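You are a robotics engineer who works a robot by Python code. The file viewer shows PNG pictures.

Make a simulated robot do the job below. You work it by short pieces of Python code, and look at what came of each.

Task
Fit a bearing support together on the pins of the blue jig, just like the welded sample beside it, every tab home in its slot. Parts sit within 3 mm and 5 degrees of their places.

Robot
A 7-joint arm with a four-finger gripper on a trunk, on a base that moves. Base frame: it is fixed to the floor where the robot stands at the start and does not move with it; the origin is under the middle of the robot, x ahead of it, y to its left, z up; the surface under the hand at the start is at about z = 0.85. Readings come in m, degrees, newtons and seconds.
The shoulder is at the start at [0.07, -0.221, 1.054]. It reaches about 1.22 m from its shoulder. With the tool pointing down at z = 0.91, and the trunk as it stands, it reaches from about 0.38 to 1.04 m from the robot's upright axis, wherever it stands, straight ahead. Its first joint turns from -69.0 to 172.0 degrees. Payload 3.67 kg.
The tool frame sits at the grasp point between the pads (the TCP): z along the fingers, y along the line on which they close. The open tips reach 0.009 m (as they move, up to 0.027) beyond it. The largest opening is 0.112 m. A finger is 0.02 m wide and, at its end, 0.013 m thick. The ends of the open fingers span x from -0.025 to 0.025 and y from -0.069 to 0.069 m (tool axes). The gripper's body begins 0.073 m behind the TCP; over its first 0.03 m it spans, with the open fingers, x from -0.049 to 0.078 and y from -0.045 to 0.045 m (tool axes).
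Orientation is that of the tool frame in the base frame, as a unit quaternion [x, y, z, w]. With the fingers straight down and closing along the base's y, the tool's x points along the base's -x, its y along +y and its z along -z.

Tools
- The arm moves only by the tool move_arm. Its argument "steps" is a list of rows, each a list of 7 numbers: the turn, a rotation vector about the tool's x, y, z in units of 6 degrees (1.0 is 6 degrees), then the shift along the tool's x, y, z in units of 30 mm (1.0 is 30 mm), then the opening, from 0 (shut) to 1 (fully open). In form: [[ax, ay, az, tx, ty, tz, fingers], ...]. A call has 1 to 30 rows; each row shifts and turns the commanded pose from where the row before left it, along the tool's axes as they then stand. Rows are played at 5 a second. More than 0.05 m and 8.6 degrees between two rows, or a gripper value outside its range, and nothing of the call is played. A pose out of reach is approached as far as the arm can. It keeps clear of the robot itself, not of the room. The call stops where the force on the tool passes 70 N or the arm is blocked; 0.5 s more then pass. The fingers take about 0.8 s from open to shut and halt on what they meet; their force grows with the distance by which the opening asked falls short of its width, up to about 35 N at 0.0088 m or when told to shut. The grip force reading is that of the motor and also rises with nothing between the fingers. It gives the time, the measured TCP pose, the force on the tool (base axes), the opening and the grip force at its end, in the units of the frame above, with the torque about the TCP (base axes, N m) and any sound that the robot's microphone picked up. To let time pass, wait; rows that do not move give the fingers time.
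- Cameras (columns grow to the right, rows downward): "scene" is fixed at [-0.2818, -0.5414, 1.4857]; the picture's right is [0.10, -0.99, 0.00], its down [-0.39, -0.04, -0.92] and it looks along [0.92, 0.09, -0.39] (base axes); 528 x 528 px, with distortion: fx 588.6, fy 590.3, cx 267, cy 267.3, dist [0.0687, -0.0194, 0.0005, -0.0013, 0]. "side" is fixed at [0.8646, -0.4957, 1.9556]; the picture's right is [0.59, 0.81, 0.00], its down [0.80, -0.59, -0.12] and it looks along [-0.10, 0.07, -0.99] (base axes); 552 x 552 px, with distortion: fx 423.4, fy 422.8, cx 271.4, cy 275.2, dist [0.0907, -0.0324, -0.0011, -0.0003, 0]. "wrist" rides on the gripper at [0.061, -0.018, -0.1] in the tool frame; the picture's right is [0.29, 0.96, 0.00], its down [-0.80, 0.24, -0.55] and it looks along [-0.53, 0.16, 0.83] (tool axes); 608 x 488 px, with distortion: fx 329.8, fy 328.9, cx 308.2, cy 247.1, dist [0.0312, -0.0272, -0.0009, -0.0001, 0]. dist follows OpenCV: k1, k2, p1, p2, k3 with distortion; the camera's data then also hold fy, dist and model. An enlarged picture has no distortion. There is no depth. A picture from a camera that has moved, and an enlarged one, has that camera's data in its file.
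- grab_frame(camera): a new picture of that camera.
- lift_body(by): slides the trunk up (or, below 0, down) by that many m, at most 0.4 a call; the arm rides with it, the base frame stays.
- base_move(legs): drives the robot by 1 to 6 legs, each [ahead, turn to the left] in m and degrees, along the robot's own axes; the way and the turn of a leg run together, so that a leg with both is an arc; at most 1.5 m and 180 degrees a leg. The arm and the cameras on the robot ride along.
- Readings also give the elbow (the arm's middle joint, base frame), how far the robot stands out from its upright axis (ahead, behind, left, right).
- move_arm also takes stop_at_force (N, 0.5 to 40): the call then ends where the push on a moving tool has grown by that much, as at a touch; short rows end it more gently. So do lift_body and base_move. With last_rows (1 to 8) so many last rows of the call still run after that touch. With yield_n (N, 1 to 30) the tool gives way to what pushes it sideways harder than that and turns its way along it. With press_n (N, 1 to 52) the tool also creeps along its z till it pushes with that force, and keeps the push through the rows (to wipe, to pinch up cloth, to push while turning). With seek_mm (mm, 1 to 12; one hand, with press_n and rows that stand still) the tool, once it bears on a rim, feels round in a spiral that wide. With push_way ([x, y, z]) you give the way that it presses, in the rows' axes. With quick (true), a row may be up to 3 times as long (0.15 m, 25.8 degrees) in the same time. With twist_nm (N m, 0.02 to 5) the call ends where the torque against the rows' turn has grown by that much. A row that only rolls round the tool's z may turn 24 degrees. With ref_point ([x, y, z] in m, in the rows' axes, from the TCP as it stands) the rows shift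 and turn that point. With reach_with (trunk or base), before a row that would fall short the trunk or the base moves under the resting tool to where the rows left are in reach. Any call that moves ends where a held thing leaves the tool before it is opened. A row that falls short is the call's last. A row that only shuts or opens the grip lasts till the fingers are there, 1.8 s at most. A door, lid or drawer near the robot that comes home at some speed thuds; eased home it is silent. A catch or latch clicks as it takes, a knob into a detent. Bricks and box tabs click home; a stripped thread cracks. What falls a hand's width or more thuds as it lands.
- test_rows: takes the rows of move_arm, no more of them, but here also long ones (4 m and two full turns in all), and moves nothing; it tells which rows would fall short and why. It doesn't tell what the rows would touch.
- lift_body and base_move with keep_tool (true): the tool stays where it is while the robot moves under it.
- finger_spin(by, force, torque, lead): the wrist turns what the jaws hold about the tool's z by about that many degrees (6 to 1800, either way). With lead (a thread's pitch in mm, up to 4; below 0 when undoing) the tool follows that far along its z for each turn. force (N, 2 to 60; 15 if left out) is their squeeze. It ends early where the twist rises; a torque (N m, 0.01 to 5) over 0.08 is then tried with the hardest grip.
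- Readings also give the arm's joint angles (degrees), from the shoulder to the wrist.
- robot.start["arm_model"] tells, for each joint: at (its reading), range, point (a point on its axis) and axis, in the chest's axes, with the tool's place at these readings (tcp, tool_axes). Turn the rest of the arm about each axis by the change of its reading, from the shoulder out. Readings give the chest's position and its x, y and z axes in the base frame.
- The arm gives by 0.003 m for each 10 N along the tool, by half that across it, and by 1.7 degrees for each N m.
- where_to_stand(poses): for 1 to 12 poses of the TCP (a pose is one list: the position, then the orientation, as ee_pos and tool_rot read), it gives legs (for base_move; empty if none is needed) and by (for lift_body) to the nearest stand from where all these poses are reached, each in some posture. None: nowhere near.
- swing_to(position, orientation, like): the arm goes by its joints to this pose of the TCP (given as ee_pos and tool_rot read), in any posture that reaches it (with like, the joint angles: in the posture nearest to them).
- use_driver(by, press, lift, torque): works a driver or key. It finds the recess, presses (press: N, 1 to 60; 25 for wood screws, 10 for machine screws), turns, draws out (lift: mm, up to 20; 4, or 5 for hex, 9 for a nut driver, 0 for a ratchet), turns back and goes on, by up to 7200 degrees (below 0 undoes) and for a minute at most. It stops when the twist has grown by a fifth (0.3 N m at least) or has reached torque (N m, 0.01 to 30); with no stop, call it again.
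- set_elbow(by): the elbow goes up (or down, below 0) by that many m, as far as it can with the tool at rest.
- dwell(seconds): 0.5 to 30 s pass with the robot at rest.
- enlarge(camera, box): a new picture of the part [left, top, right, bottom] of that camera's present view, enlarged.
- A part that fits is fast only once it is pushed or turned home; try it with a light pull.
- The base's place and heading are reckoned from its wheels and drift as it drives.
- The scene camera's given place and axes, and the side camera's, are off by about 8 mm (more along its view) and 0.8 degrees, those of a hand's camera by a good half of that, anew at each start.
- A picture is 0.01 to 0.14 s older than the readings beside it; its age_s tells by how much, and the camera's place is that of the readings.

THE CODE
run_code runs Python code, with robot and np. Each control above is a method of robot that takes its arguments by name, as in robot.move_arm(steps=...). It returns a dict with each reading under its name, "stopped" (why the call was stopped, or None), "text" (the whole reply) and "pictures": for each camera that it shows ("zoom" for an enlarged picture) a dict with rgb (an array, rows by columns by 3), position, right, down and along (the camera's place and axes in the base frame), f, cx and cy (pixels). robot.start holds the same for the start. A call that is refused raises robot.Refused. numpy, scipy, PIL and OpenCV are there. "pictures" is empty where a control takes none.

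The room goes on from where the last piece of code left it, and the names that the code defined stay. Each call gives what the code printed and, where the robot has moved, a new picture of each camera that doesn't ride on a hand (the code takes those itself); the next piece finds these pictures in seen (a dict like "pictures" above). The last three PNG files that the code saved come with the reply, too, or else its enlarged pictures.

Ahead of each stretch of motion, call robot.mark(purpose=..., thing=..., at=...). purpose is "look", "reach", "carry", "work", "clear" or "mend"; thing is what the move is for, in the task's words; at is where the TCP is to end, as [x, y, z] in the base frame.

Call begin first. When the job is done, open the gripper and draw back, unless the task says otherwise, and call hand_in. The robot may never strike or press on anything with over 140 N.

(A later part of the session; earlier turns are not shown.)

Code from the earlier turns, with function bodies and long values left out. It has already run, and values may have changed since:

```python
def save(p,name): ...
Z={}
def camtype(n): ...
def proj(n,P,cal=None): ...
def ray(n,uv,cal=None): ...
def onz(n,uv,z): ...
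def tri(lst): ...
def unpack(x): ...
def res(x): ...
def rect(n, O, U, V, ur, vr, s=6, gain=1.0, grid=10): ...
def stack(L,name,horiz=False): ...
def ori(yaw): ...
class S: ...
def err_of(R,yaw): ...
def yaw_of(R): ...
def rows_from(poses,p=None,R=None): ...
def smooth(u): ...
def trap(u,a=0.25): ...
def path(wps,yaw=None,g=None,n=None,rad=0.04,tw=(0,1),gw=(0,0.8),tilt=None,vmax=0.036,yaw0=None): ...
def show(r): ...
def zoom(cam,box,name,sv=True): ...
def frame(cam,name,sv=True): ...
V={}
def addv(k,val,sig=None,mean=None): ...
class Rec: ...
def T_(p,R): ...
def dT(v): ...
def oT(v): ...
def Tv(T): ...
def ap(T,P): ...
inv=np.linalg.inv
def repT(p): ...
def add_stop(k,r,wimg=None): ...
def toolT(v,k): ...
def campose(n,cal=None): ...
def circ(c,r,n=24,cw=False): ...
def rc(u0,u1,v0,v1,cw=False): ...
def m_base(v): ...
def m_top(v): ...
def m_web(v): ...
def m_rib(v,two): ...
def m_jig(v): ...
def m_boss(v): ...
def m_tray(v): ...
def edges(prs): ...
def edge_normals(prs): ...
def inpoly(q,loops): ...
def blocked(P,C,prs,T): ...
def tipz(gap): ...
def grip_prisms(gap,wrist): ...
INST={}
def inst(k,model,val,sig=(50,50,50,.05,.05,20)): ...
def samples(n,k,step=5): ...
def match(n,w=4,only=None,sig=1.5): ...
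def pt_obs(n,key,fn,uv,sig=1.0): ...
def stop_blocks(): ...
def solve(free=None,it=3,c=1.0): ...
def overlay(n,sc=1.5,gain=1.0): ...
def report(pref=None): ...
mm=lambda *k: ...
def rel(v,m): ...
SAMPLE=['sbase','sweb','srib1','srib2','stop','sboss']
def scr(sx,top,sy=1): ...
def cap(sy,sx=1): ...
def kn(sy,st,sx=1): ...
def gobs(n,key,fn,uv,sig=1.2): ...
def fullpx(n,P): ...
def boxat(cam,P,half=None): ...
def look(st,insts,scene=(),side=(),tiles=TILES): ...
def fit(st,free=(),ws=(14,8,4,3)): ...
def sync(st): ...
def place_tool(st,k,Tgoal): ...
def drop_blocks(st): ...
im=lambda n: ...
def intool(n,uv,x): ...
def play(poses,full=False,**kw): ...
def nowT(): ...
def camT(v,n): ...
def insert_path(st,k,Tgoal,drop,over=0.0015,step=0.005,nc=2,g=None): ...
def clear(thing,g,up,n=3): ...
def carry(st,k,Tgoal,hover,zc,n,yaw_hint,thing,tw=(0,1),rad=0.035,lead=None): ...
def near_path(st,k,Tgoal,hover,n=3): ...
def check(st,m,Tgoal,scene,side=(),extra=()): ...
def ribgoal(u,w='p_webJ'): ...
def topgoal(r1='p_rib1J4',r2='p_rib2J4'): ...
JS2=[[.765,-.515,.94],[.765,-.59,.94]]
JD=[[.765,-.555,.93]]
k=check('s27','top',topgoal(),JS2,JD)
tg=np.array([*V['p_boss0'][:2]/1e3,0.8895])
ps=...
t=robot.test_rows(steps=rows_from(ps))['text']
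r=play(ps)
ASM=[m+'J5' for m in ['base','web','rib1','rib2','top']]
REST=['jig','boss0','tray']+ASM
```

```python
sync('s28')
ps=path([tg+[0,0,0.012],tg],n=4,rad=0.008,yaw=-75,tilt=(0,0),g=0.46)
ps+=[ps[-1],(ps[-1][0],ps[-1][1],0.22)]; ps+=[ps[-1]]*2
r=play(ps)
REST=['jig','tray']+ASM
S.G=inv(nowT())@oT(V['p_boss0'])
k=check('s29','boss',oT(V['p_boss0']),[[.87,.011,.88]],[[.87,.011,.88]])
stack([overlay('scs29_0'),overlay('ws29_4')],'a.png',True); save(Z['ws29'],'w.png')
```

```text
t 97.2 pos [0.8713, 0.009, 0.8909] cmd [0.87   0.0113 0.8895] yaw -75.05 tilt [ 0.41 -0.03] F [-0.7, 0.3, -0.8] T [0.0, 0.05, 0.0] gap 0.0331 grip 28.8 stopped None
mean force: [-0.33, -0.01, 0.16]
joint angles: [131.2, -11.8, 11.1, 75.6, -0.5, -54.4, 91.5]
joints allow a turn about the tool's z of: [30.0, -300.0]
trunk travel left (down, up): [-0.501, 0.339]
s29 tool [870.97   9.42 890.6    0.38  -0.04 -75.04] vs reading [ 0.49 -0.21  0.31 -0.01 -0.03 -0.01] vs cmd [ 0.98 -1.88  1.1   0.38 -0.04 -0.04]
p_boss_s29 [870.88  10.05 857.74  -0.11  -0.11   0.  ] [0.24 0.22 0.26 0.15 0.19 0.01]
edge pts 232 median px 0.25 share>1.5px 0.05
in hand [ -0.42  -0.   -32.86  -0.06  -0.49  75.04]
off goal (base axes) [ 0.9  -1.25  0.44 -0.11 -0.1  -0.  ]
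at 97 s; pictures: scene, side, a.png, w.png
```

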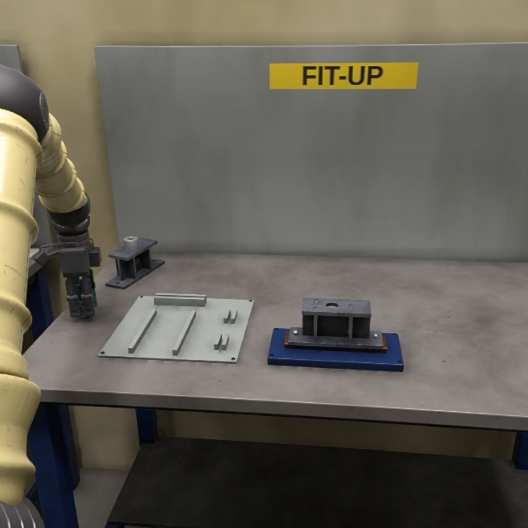

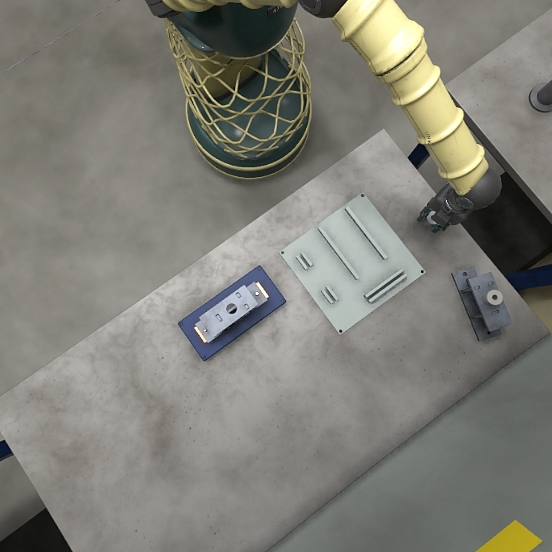

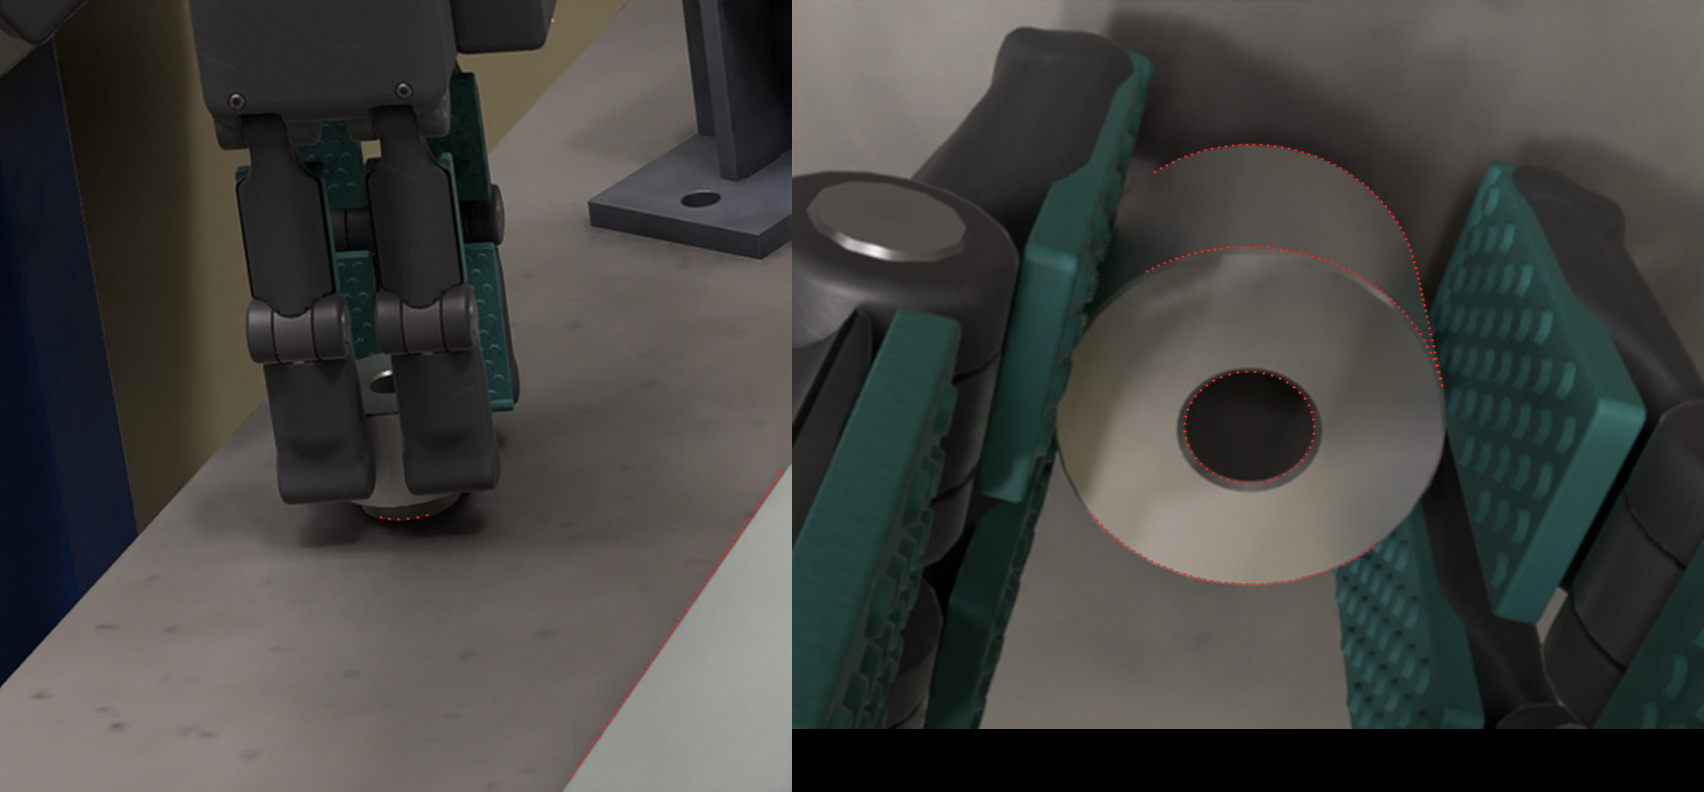

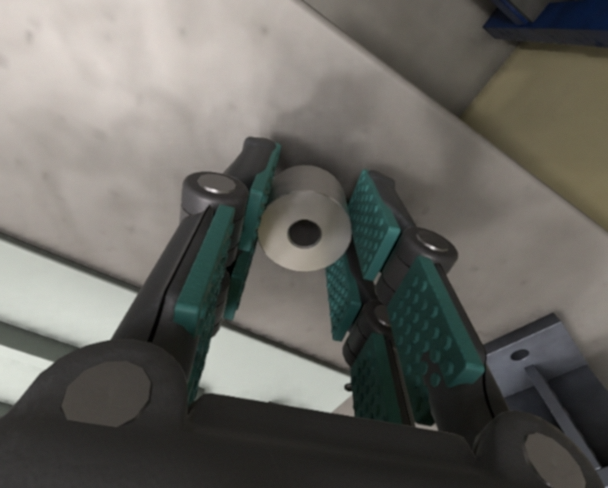

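```python
def bossgoal(yaw):
    p=ap(oT(V['p_topJ5']),[V['d_top'][3]/1e3,0,0]); return oT(np.r_[p*1e3,0,0,yaw])
ps=carry('s29',k,bossgoal(-15),0.016,1.03,30,-90,'bearing boss',rad=0.07,lead=[-0.012,-0.065,0])
r=play(ps)
assert not r['stopped']
BS=[[.765,-.545,.96]]
k=check('s30','boss',bossgoal(-15),BS,JD)
stack([overlay('scs30_0'),overlay('ws30_4')],'a.png',True); save(Z['ws30'],'w.png')
```

```text
goal [ 764.38 -545.3   988.72    0.49   -0.06  -90.04]
max turn 0.5882666283273545 max step 29.12180553128966
t 103.6 pos [0.7618, -0.5435, 1.0049] cmd [ 0.7644 -0.5453  1.0047] yaw -90.16 tilt [ 0.24 -0.08] F [-0.1, 0.0, -1.8] T [0.02, 0.02, 0.0] gap 0.0331 grip 28.8 stopped None
joint angles: [148.6, 20.9, -13.4, 85.8, -11.5, -58.7, 73.4]
joints allow a turn about the tool's z of: [140.0, -280.0]
trunk travel left (down, up): [-0.501, 0.339]
s30 tool [ 761.87 -544.02 1005.11    0.24   -0.12  -90.09] vs reading [-0.52  0.07 -0.22 -0.04  0.   -0.07] vs cmd [-2.51  1.27  0.4  -0.25 -0.06 -0.05]
p_boss_s30 [ 761.94 -543.53  972.13   -0.2    -0.02  -15.13] [0.08 0.07 0.14 0.12 0.19 0.01]
edge pts 1692 median px 0.49 share>1.5px 0.04
in hand [ -0.36  -0.   -32.99  -0.11  -0.44  74.96]
off goal (base axes) [-2.48  1.07 16.26 -0.2  -0.02 -0.13]
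at 104 s; pictures: scene, side, a.png, w.png
```

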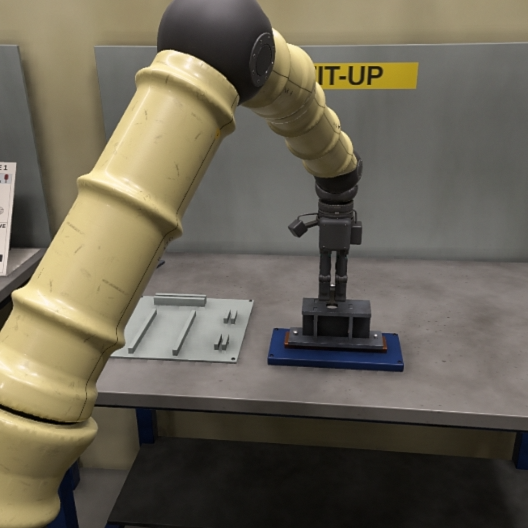

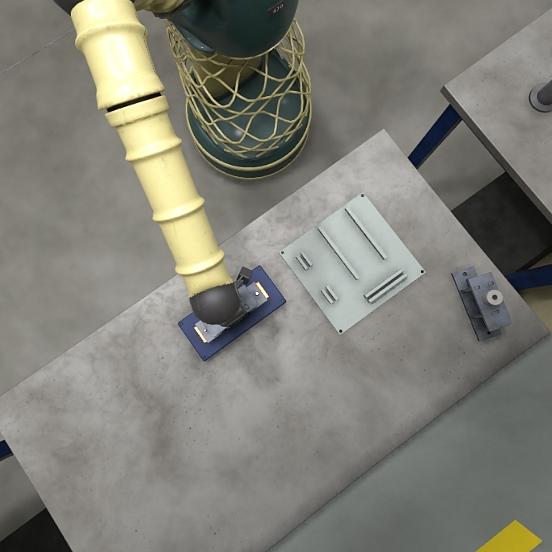

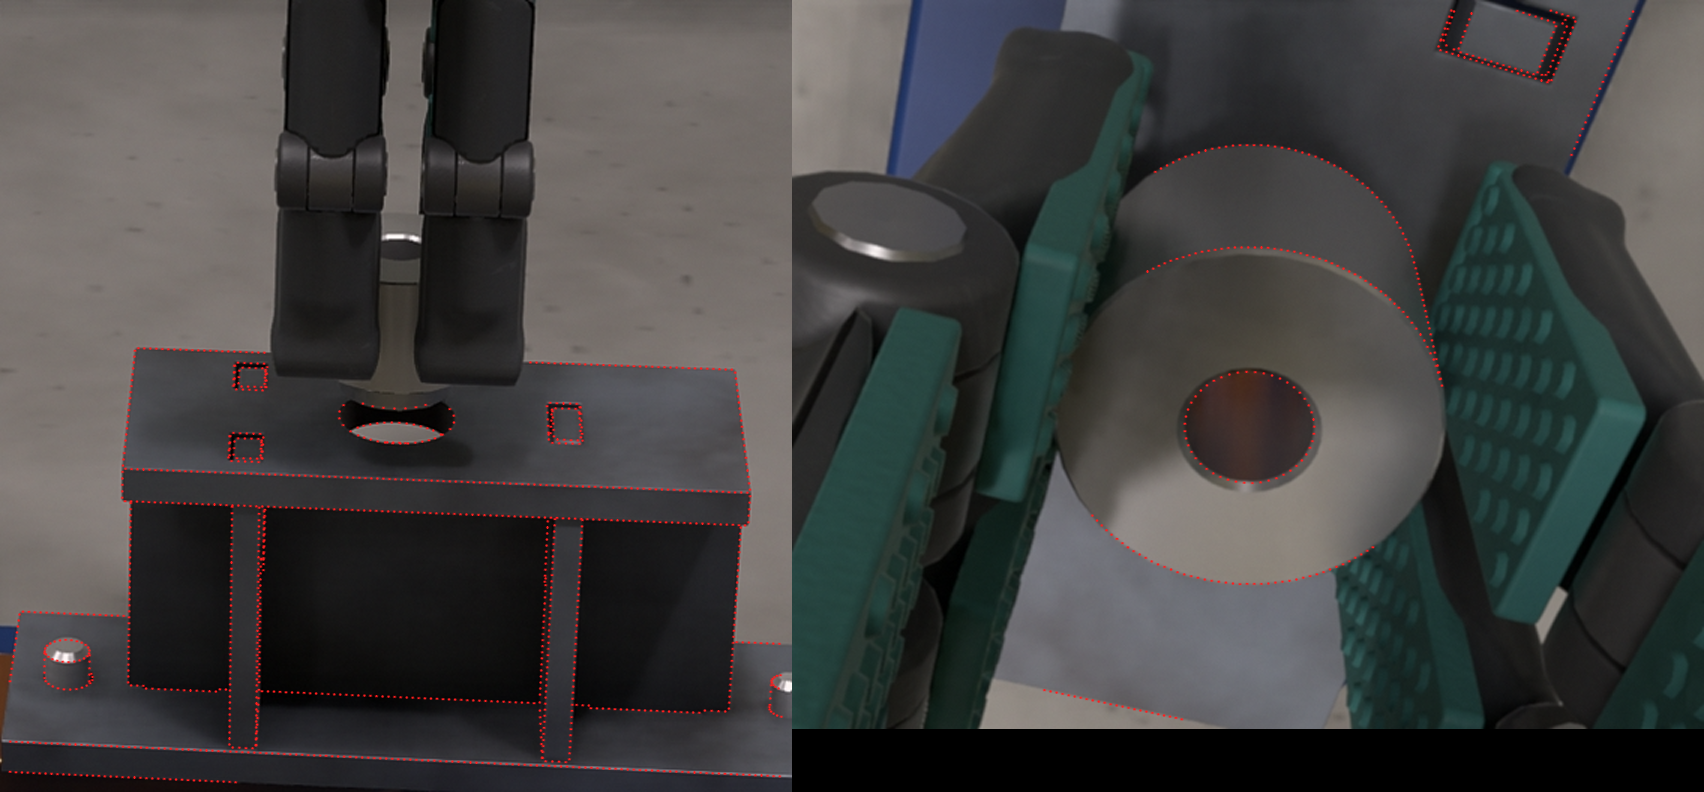

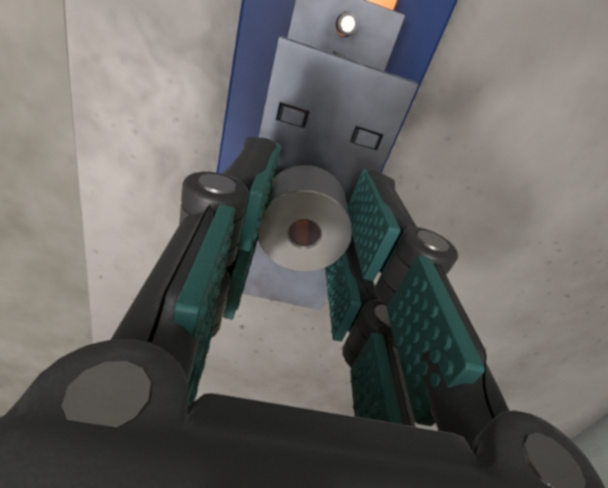

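```python
r=play(near_path('s30',k,bossgoal(-15.1),0.009),stop_at_force=6)
k=check('s31','boss',bossgoal(-15.1),BS,JD)
overlay('scs31_0').save('a.png')
```

```text
t 104.5 pos [0.7639, -0.5438, 0.9976] cmd [ 0.7644 -0.5452  0.9979] yaw -90.00 tilt [ 0.32 -0.16] F [0.7, -0.5, -1.6] T [0.01, 0.0, 0.0] gap 0.0331 grip 28.9 stopped None
joint angles: [148.0, 21.0, -13.3, 85.7, -11.5, -58.4, 73.4]
joints allow a turn about the tool's z of: [140.0, -280.0]
trunk travel left (down, up): [-0.501, 0.339]
s31 tool [ 764.5  -543.7   998.46    0.09   -0.14  -90.06] vs reading [ 0.1   0.6  -0.86  0.03 -0.23  0.06] vs cmd [ 0.14  1.51  0.61 -0.36 -0.03 -0.  ]
p_boss_s31 [ 764.58 -543.27  965.51   -0.34   -0.02  -15.04] [0.08 0.07 0.15 0.11 0.18 0.01]
edge pts 1758 median px 0.50 share>1.5px 0.10
in hand [ -0.38  -0.   -32.95  -0.11  -0.43  75.03]
off goal (base axes) [ 0.16  1.32  9.65 -0.34 -0.02  0.06]
at 105 s; pictures: scene, side, a.png
```

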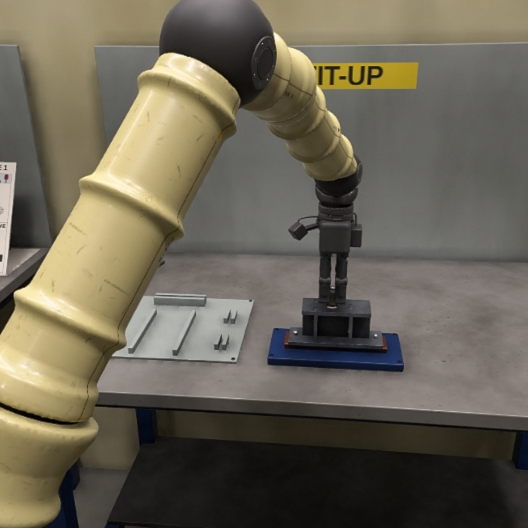

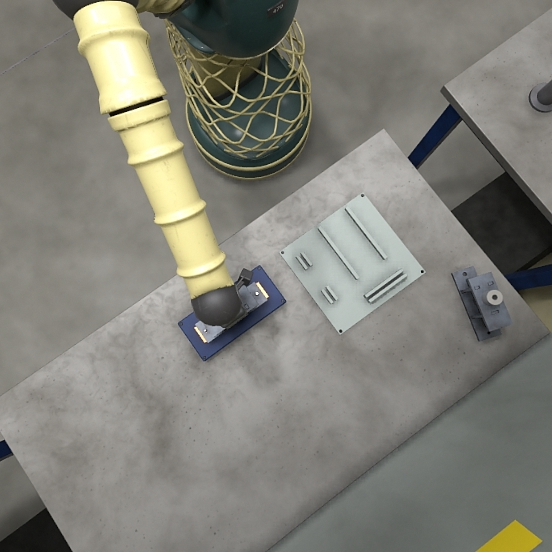

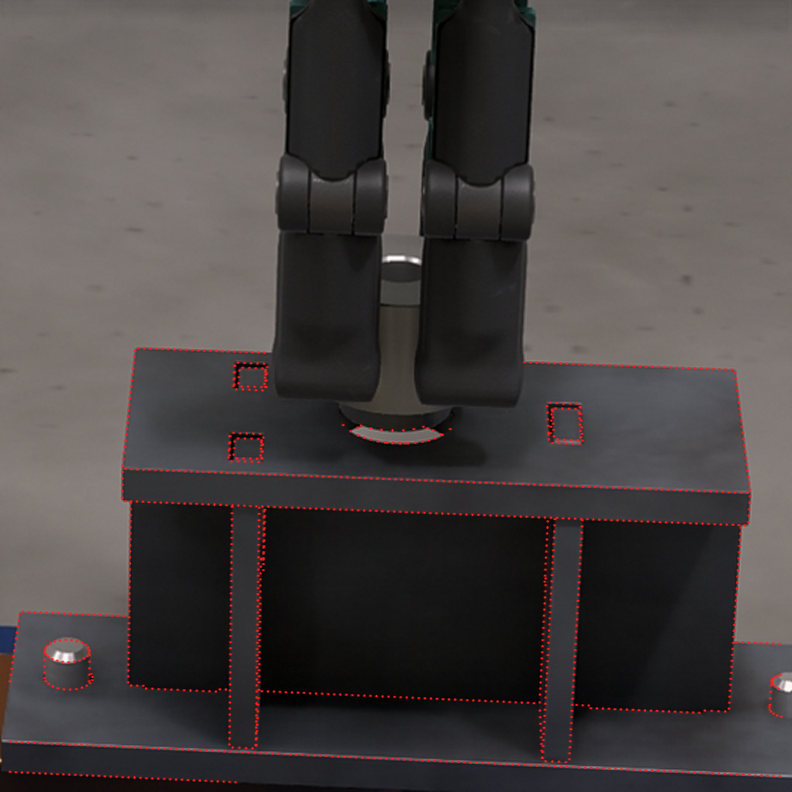

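```python
sync('s31'); S.G=inv(toolT(V,'s31'))@INST[k][1](V)
ps=[(S.p+np.array(d)/1e3,S.R,S.g) for d in ([-.1,-0.9,-0.6],[-.15,-1.2,-1.3],[-.15,-1.2,-4],[-.15,-1.2,-7],[-.15,-1.2,-10],[-.15,-1.2,-12.5])]
r=play(ps,stop_at_force=8)
k=check('s32','boss',bossgoal(-15.1),BS,JD)
stack([overlay('scs32_0'),overlay('ws32_4')],'a.png',True)
```

```text
t 106.5 pos [0.7649, -0.5459, 0.9895] cmd [ 0.7644 -0.5449  0.986 ] yaw -90.00 tilt [ 0.32 -0.16] F [-0.6, -0.6, -1.2] T [0.02, 0.01, 0.01] gap 0.0331 grip 28.8 stopped stopped in row 6: the force on the tool changed by as much as was asked; the commanded pose now lies on the row's line, as far along as the tool got
joint angles: [147.3, 21.1, -13.4, 85.7, -11.3, -57.6, 73.2]
joints allow a turn about the tool's z of: [140.0, -280.0]
trunk travel left (down, up): [-0.5, 0.34]
stopped in row 6: the force on the tool changed by as much as was asked; the commanded pose now lies on the row's line, as far along as the tool got
s32 tool [ 765.19 -545.5   989.04    0.09   -0.09  -90.05] vs reading [ 0.39  0.29  0.47  0.08 -0.23  0.05] vs cmd [ 0.29  0.4  -0.46 -0.23  0.08 -0.05]
p_boss_s32 [ 765.24 -545.05  956.18   -0.27   -0.06  -14.97] [0.07 0.07 0.15 0.11 0.18 0.01]
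edge pts 1604 median px 0.67 share>1.5px 0.19
in hand [ -0.4    0.   -32.86  -0.03  -0.36  75.08]
off goal (base axes) [ 0.83 -0.46  0.31 -0.27 -0.06  0.13]
at 107 s; pictures: scene, side, a.png
```

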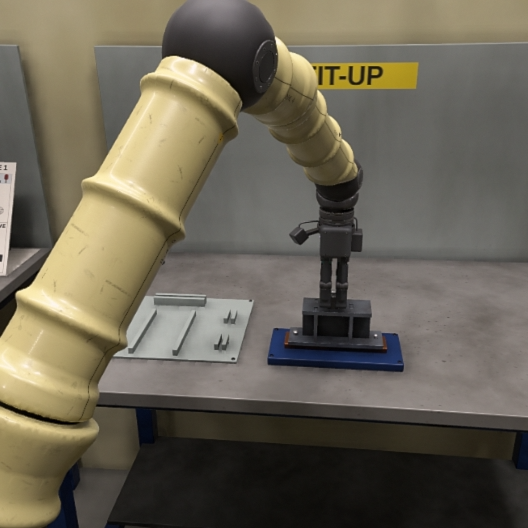

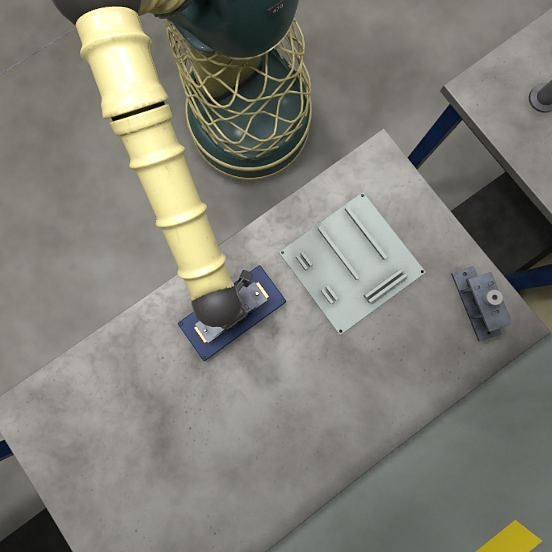

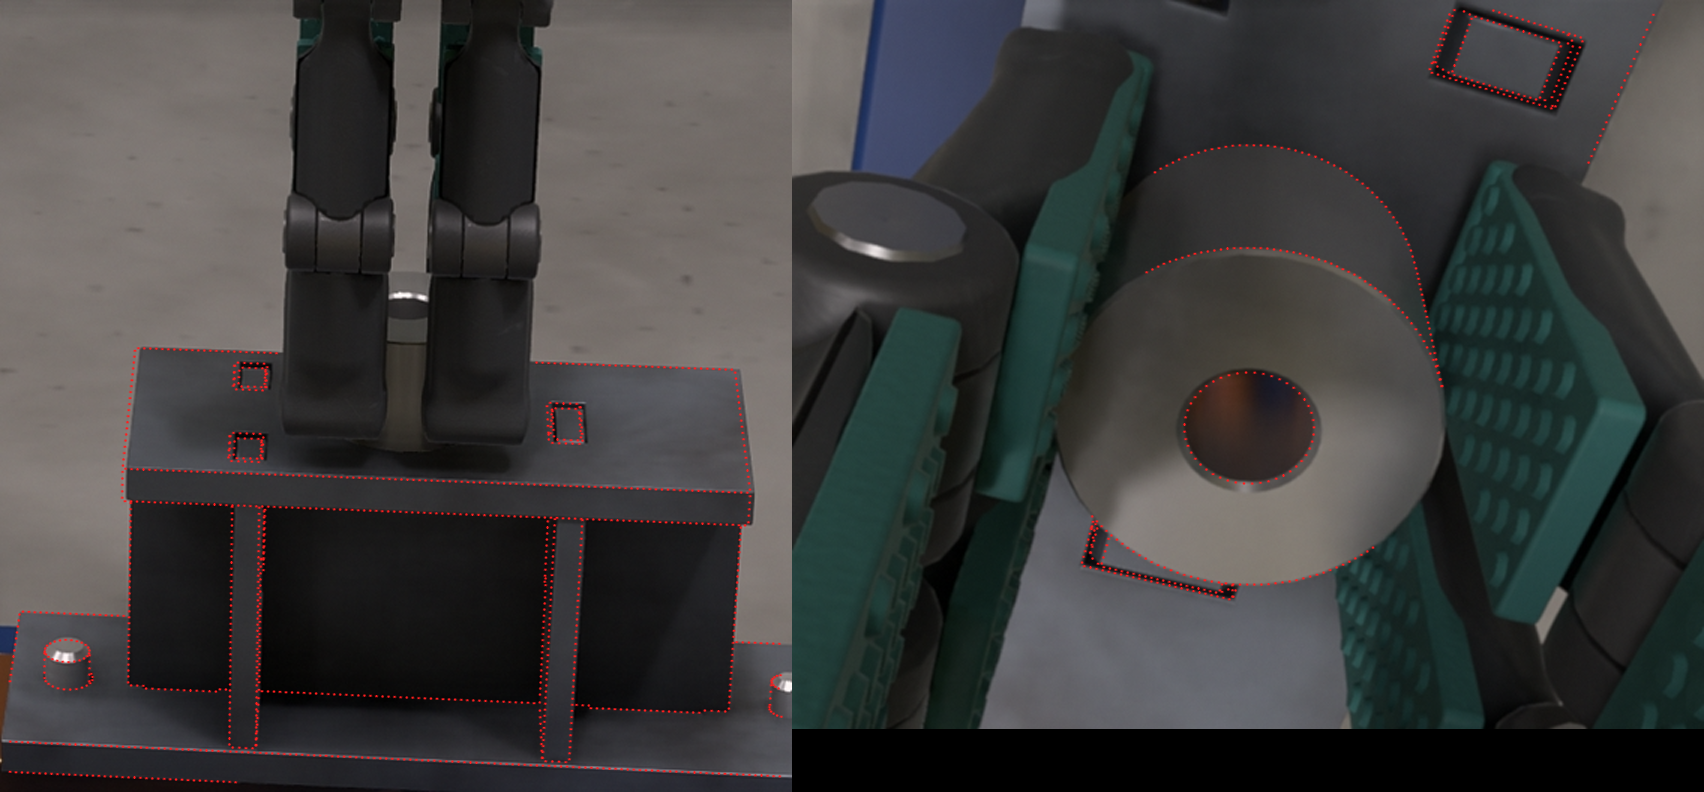

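```python
sync('s32')
e=np.array([0.68,-0.43,1.12])
robot.mark(purpose='clear',thing='bearing boss',at=e.tolist())
first=(S.p.copy(),S.R,0.5); S.g=0.5
r=play([first]+path([S.p+[0,0,0.07],e],g=1.0,gw=(0.2,0.7),rad=0.035,vmax=0.034))
for m in ['base','web','rib1','rib2','top']: inst(m+'F',m,V['p_'+m+'J5'],(1,1,1,1,1,1))
inst('bossF','boss',V['p_boss_s32'],(2,2,2,2,2,.01))
FIN=[m+'F' for m in ['base','web','rib1','rib2','top','boss']]
look('s33',['jig','tray']+FIN+SAMPLE,scene=JS2+[[1.11,-.03,.9]],side=[[.765,-.52,.93],[.765,-.59,.93]])
fit('s33',['p_'+a for a in FIN])
J=oT(V['p_jig'])@T_([0,0,.008],np.eye(3))
print('base vs jig',Tv(inv(J)@oT(V['p_baseF'])).round(2))
for m in ['web','rib1','rib2','top','boss']:
    print(m,'built',Tv(inv(J)@oT(V['p_'+m+'F'])).round(1),'sample',Tv(inv(oT(V['p_sbase']))@INST['s'+m][1](V)).round(1))
zoom('scene',[270,255,400,385],'fin_sc',0); zoom('side',[180,260,284,364],'fin_sd',0); zoom('side',[435,255,527,347],'fin_smp',0)
stack([im('fin_sc'),im('fin_sd'),im('fin_smp')],'a.png',True); stack([overlay('scs33_0'),overlay('scs33_2')],'b.png',True); save(Z['ws33'],'w.png')
```

```text
t 109.3 pos [0.6801, -0.429, 1.1203] cmd [ 0.68 -0.43  1.12] yaw -90.08 tilt [ 0.32 -0.  ] F [-0.7, -0.3, -0.5] T [-0.01, -0.03, -0.03] gap 0.1121 grip 0.1 stopped None
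joint angles: [163.7, 12.2, -12.2, 98.8, -8.6, -62.9, 78.8]
joints allow a turn about the tool's z of: [120.0, -290.0]
trunk travel left (down, up): [-0.5, 0.34]
s33 tool [ 680.34 -429.68 1120.12    0.25   -0.02  -90.14] vs reading [-0.68  0.25  0.18 -0.02 -0.08  0.06] vs cmd [ 0.34  0.32  0.12  0.15  0.06 -0.09]
p_baseF [ 764.29 -553.05  887.76    0.02   -0.15   89.98] [0.09 0.06 0.09 0.07 0.18 0.07]
p_webF [ 764.65 -553.47  887.99    0.02    0.06   90.04] [0.45 0.15 0.28 0.23 0.46 0.41]
p_rib1F [ 764.92 -581.09  888.09   -0.03   -0.17    0.81] [0.23 0.12 0.17 0.15 0.26 0.25]
p_rib2F [ 764.74 -513.75  887.98   -0.34   -0.13    0.15] [0.22 0.14 0.14 0.19 0.21 0.27]
p_topF [ 764.8  -553.5   955.9    -0.13   -0.19   89.93] [0.08 0.05 0.08 0.1  0.15 0.09]
p_bossF [ 765.61 -545.82  956.38   -0.14   -0.63  -14.97] [0.09 0.08 0.06 0.21 0.2  0.01]
edge pts 4566 median px 0.26 share>1.5px 0.02
base vs jig [-0.3  -0.09  0.17 -0.13  0.    0.11]
web built [-0.7 -0.4  0.4  0.1  0.   0.2] sample [-0.3 -0.2  0.2  0.  -0.   0. ]
rib1 built [-28.3  -0.8   0.5  -0.2   0.  -89.1] sample [-28.   -0.    0.4   0.    0.   90. ]
rib2 built [ 39.   -0.5   0.4  -0.1   0.4 -89.7] sample [39.9 -0.   0.3  0.   0.  90. ]
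top built [-0.7 -0.6 68.3 -0.2  0.1  0.1] sample [ 0.1  0.  68.4 -0.   0.   0. ]
boss built [   7.    -1.4   68.8   -0.6    0.2 -104.8] sample [ 8.  0. 69. -0.  0. -0.]
at 109 s; pictures: scene, side, a.png, b.png, w.png
```

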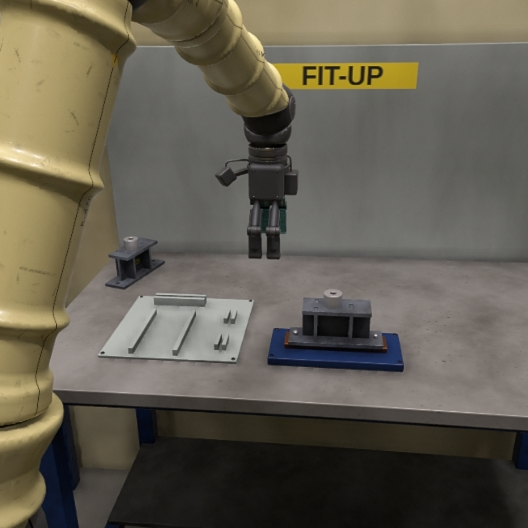

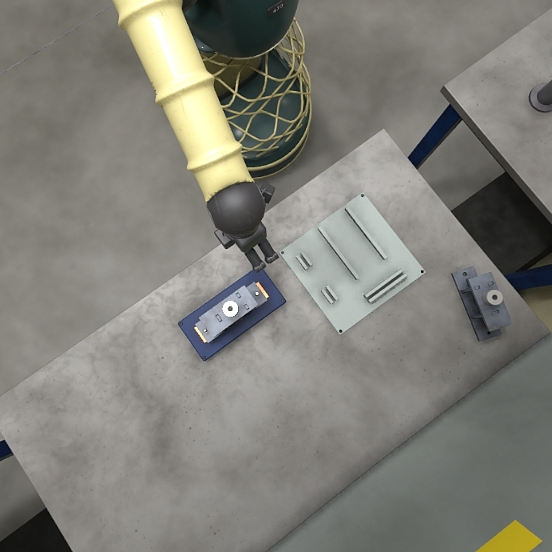

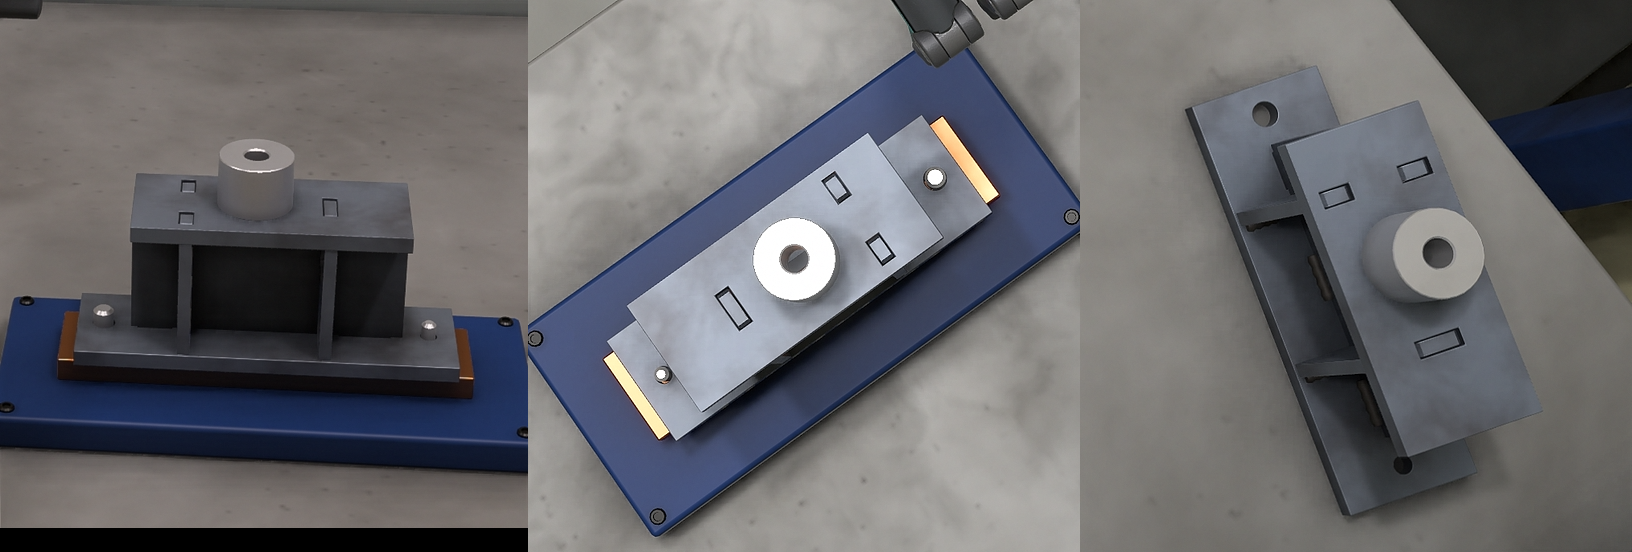

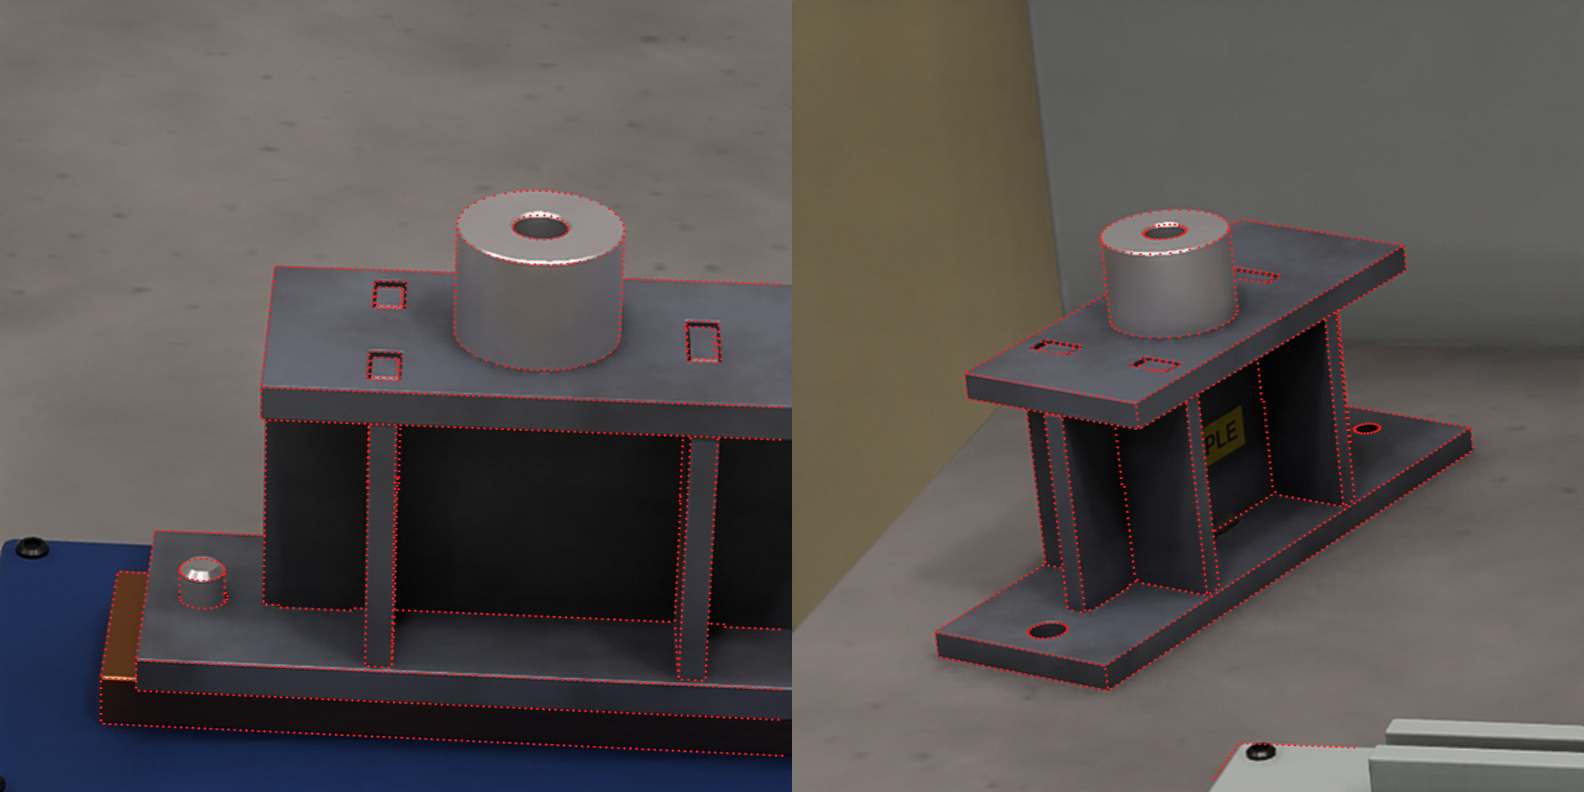

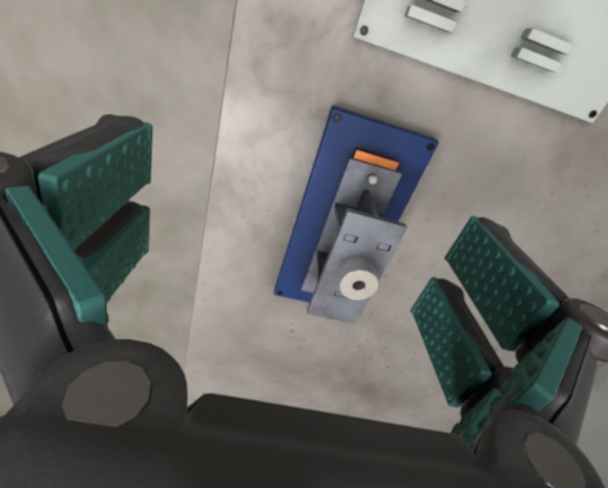

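Request:
hand_in()

```text
Handed in.
```

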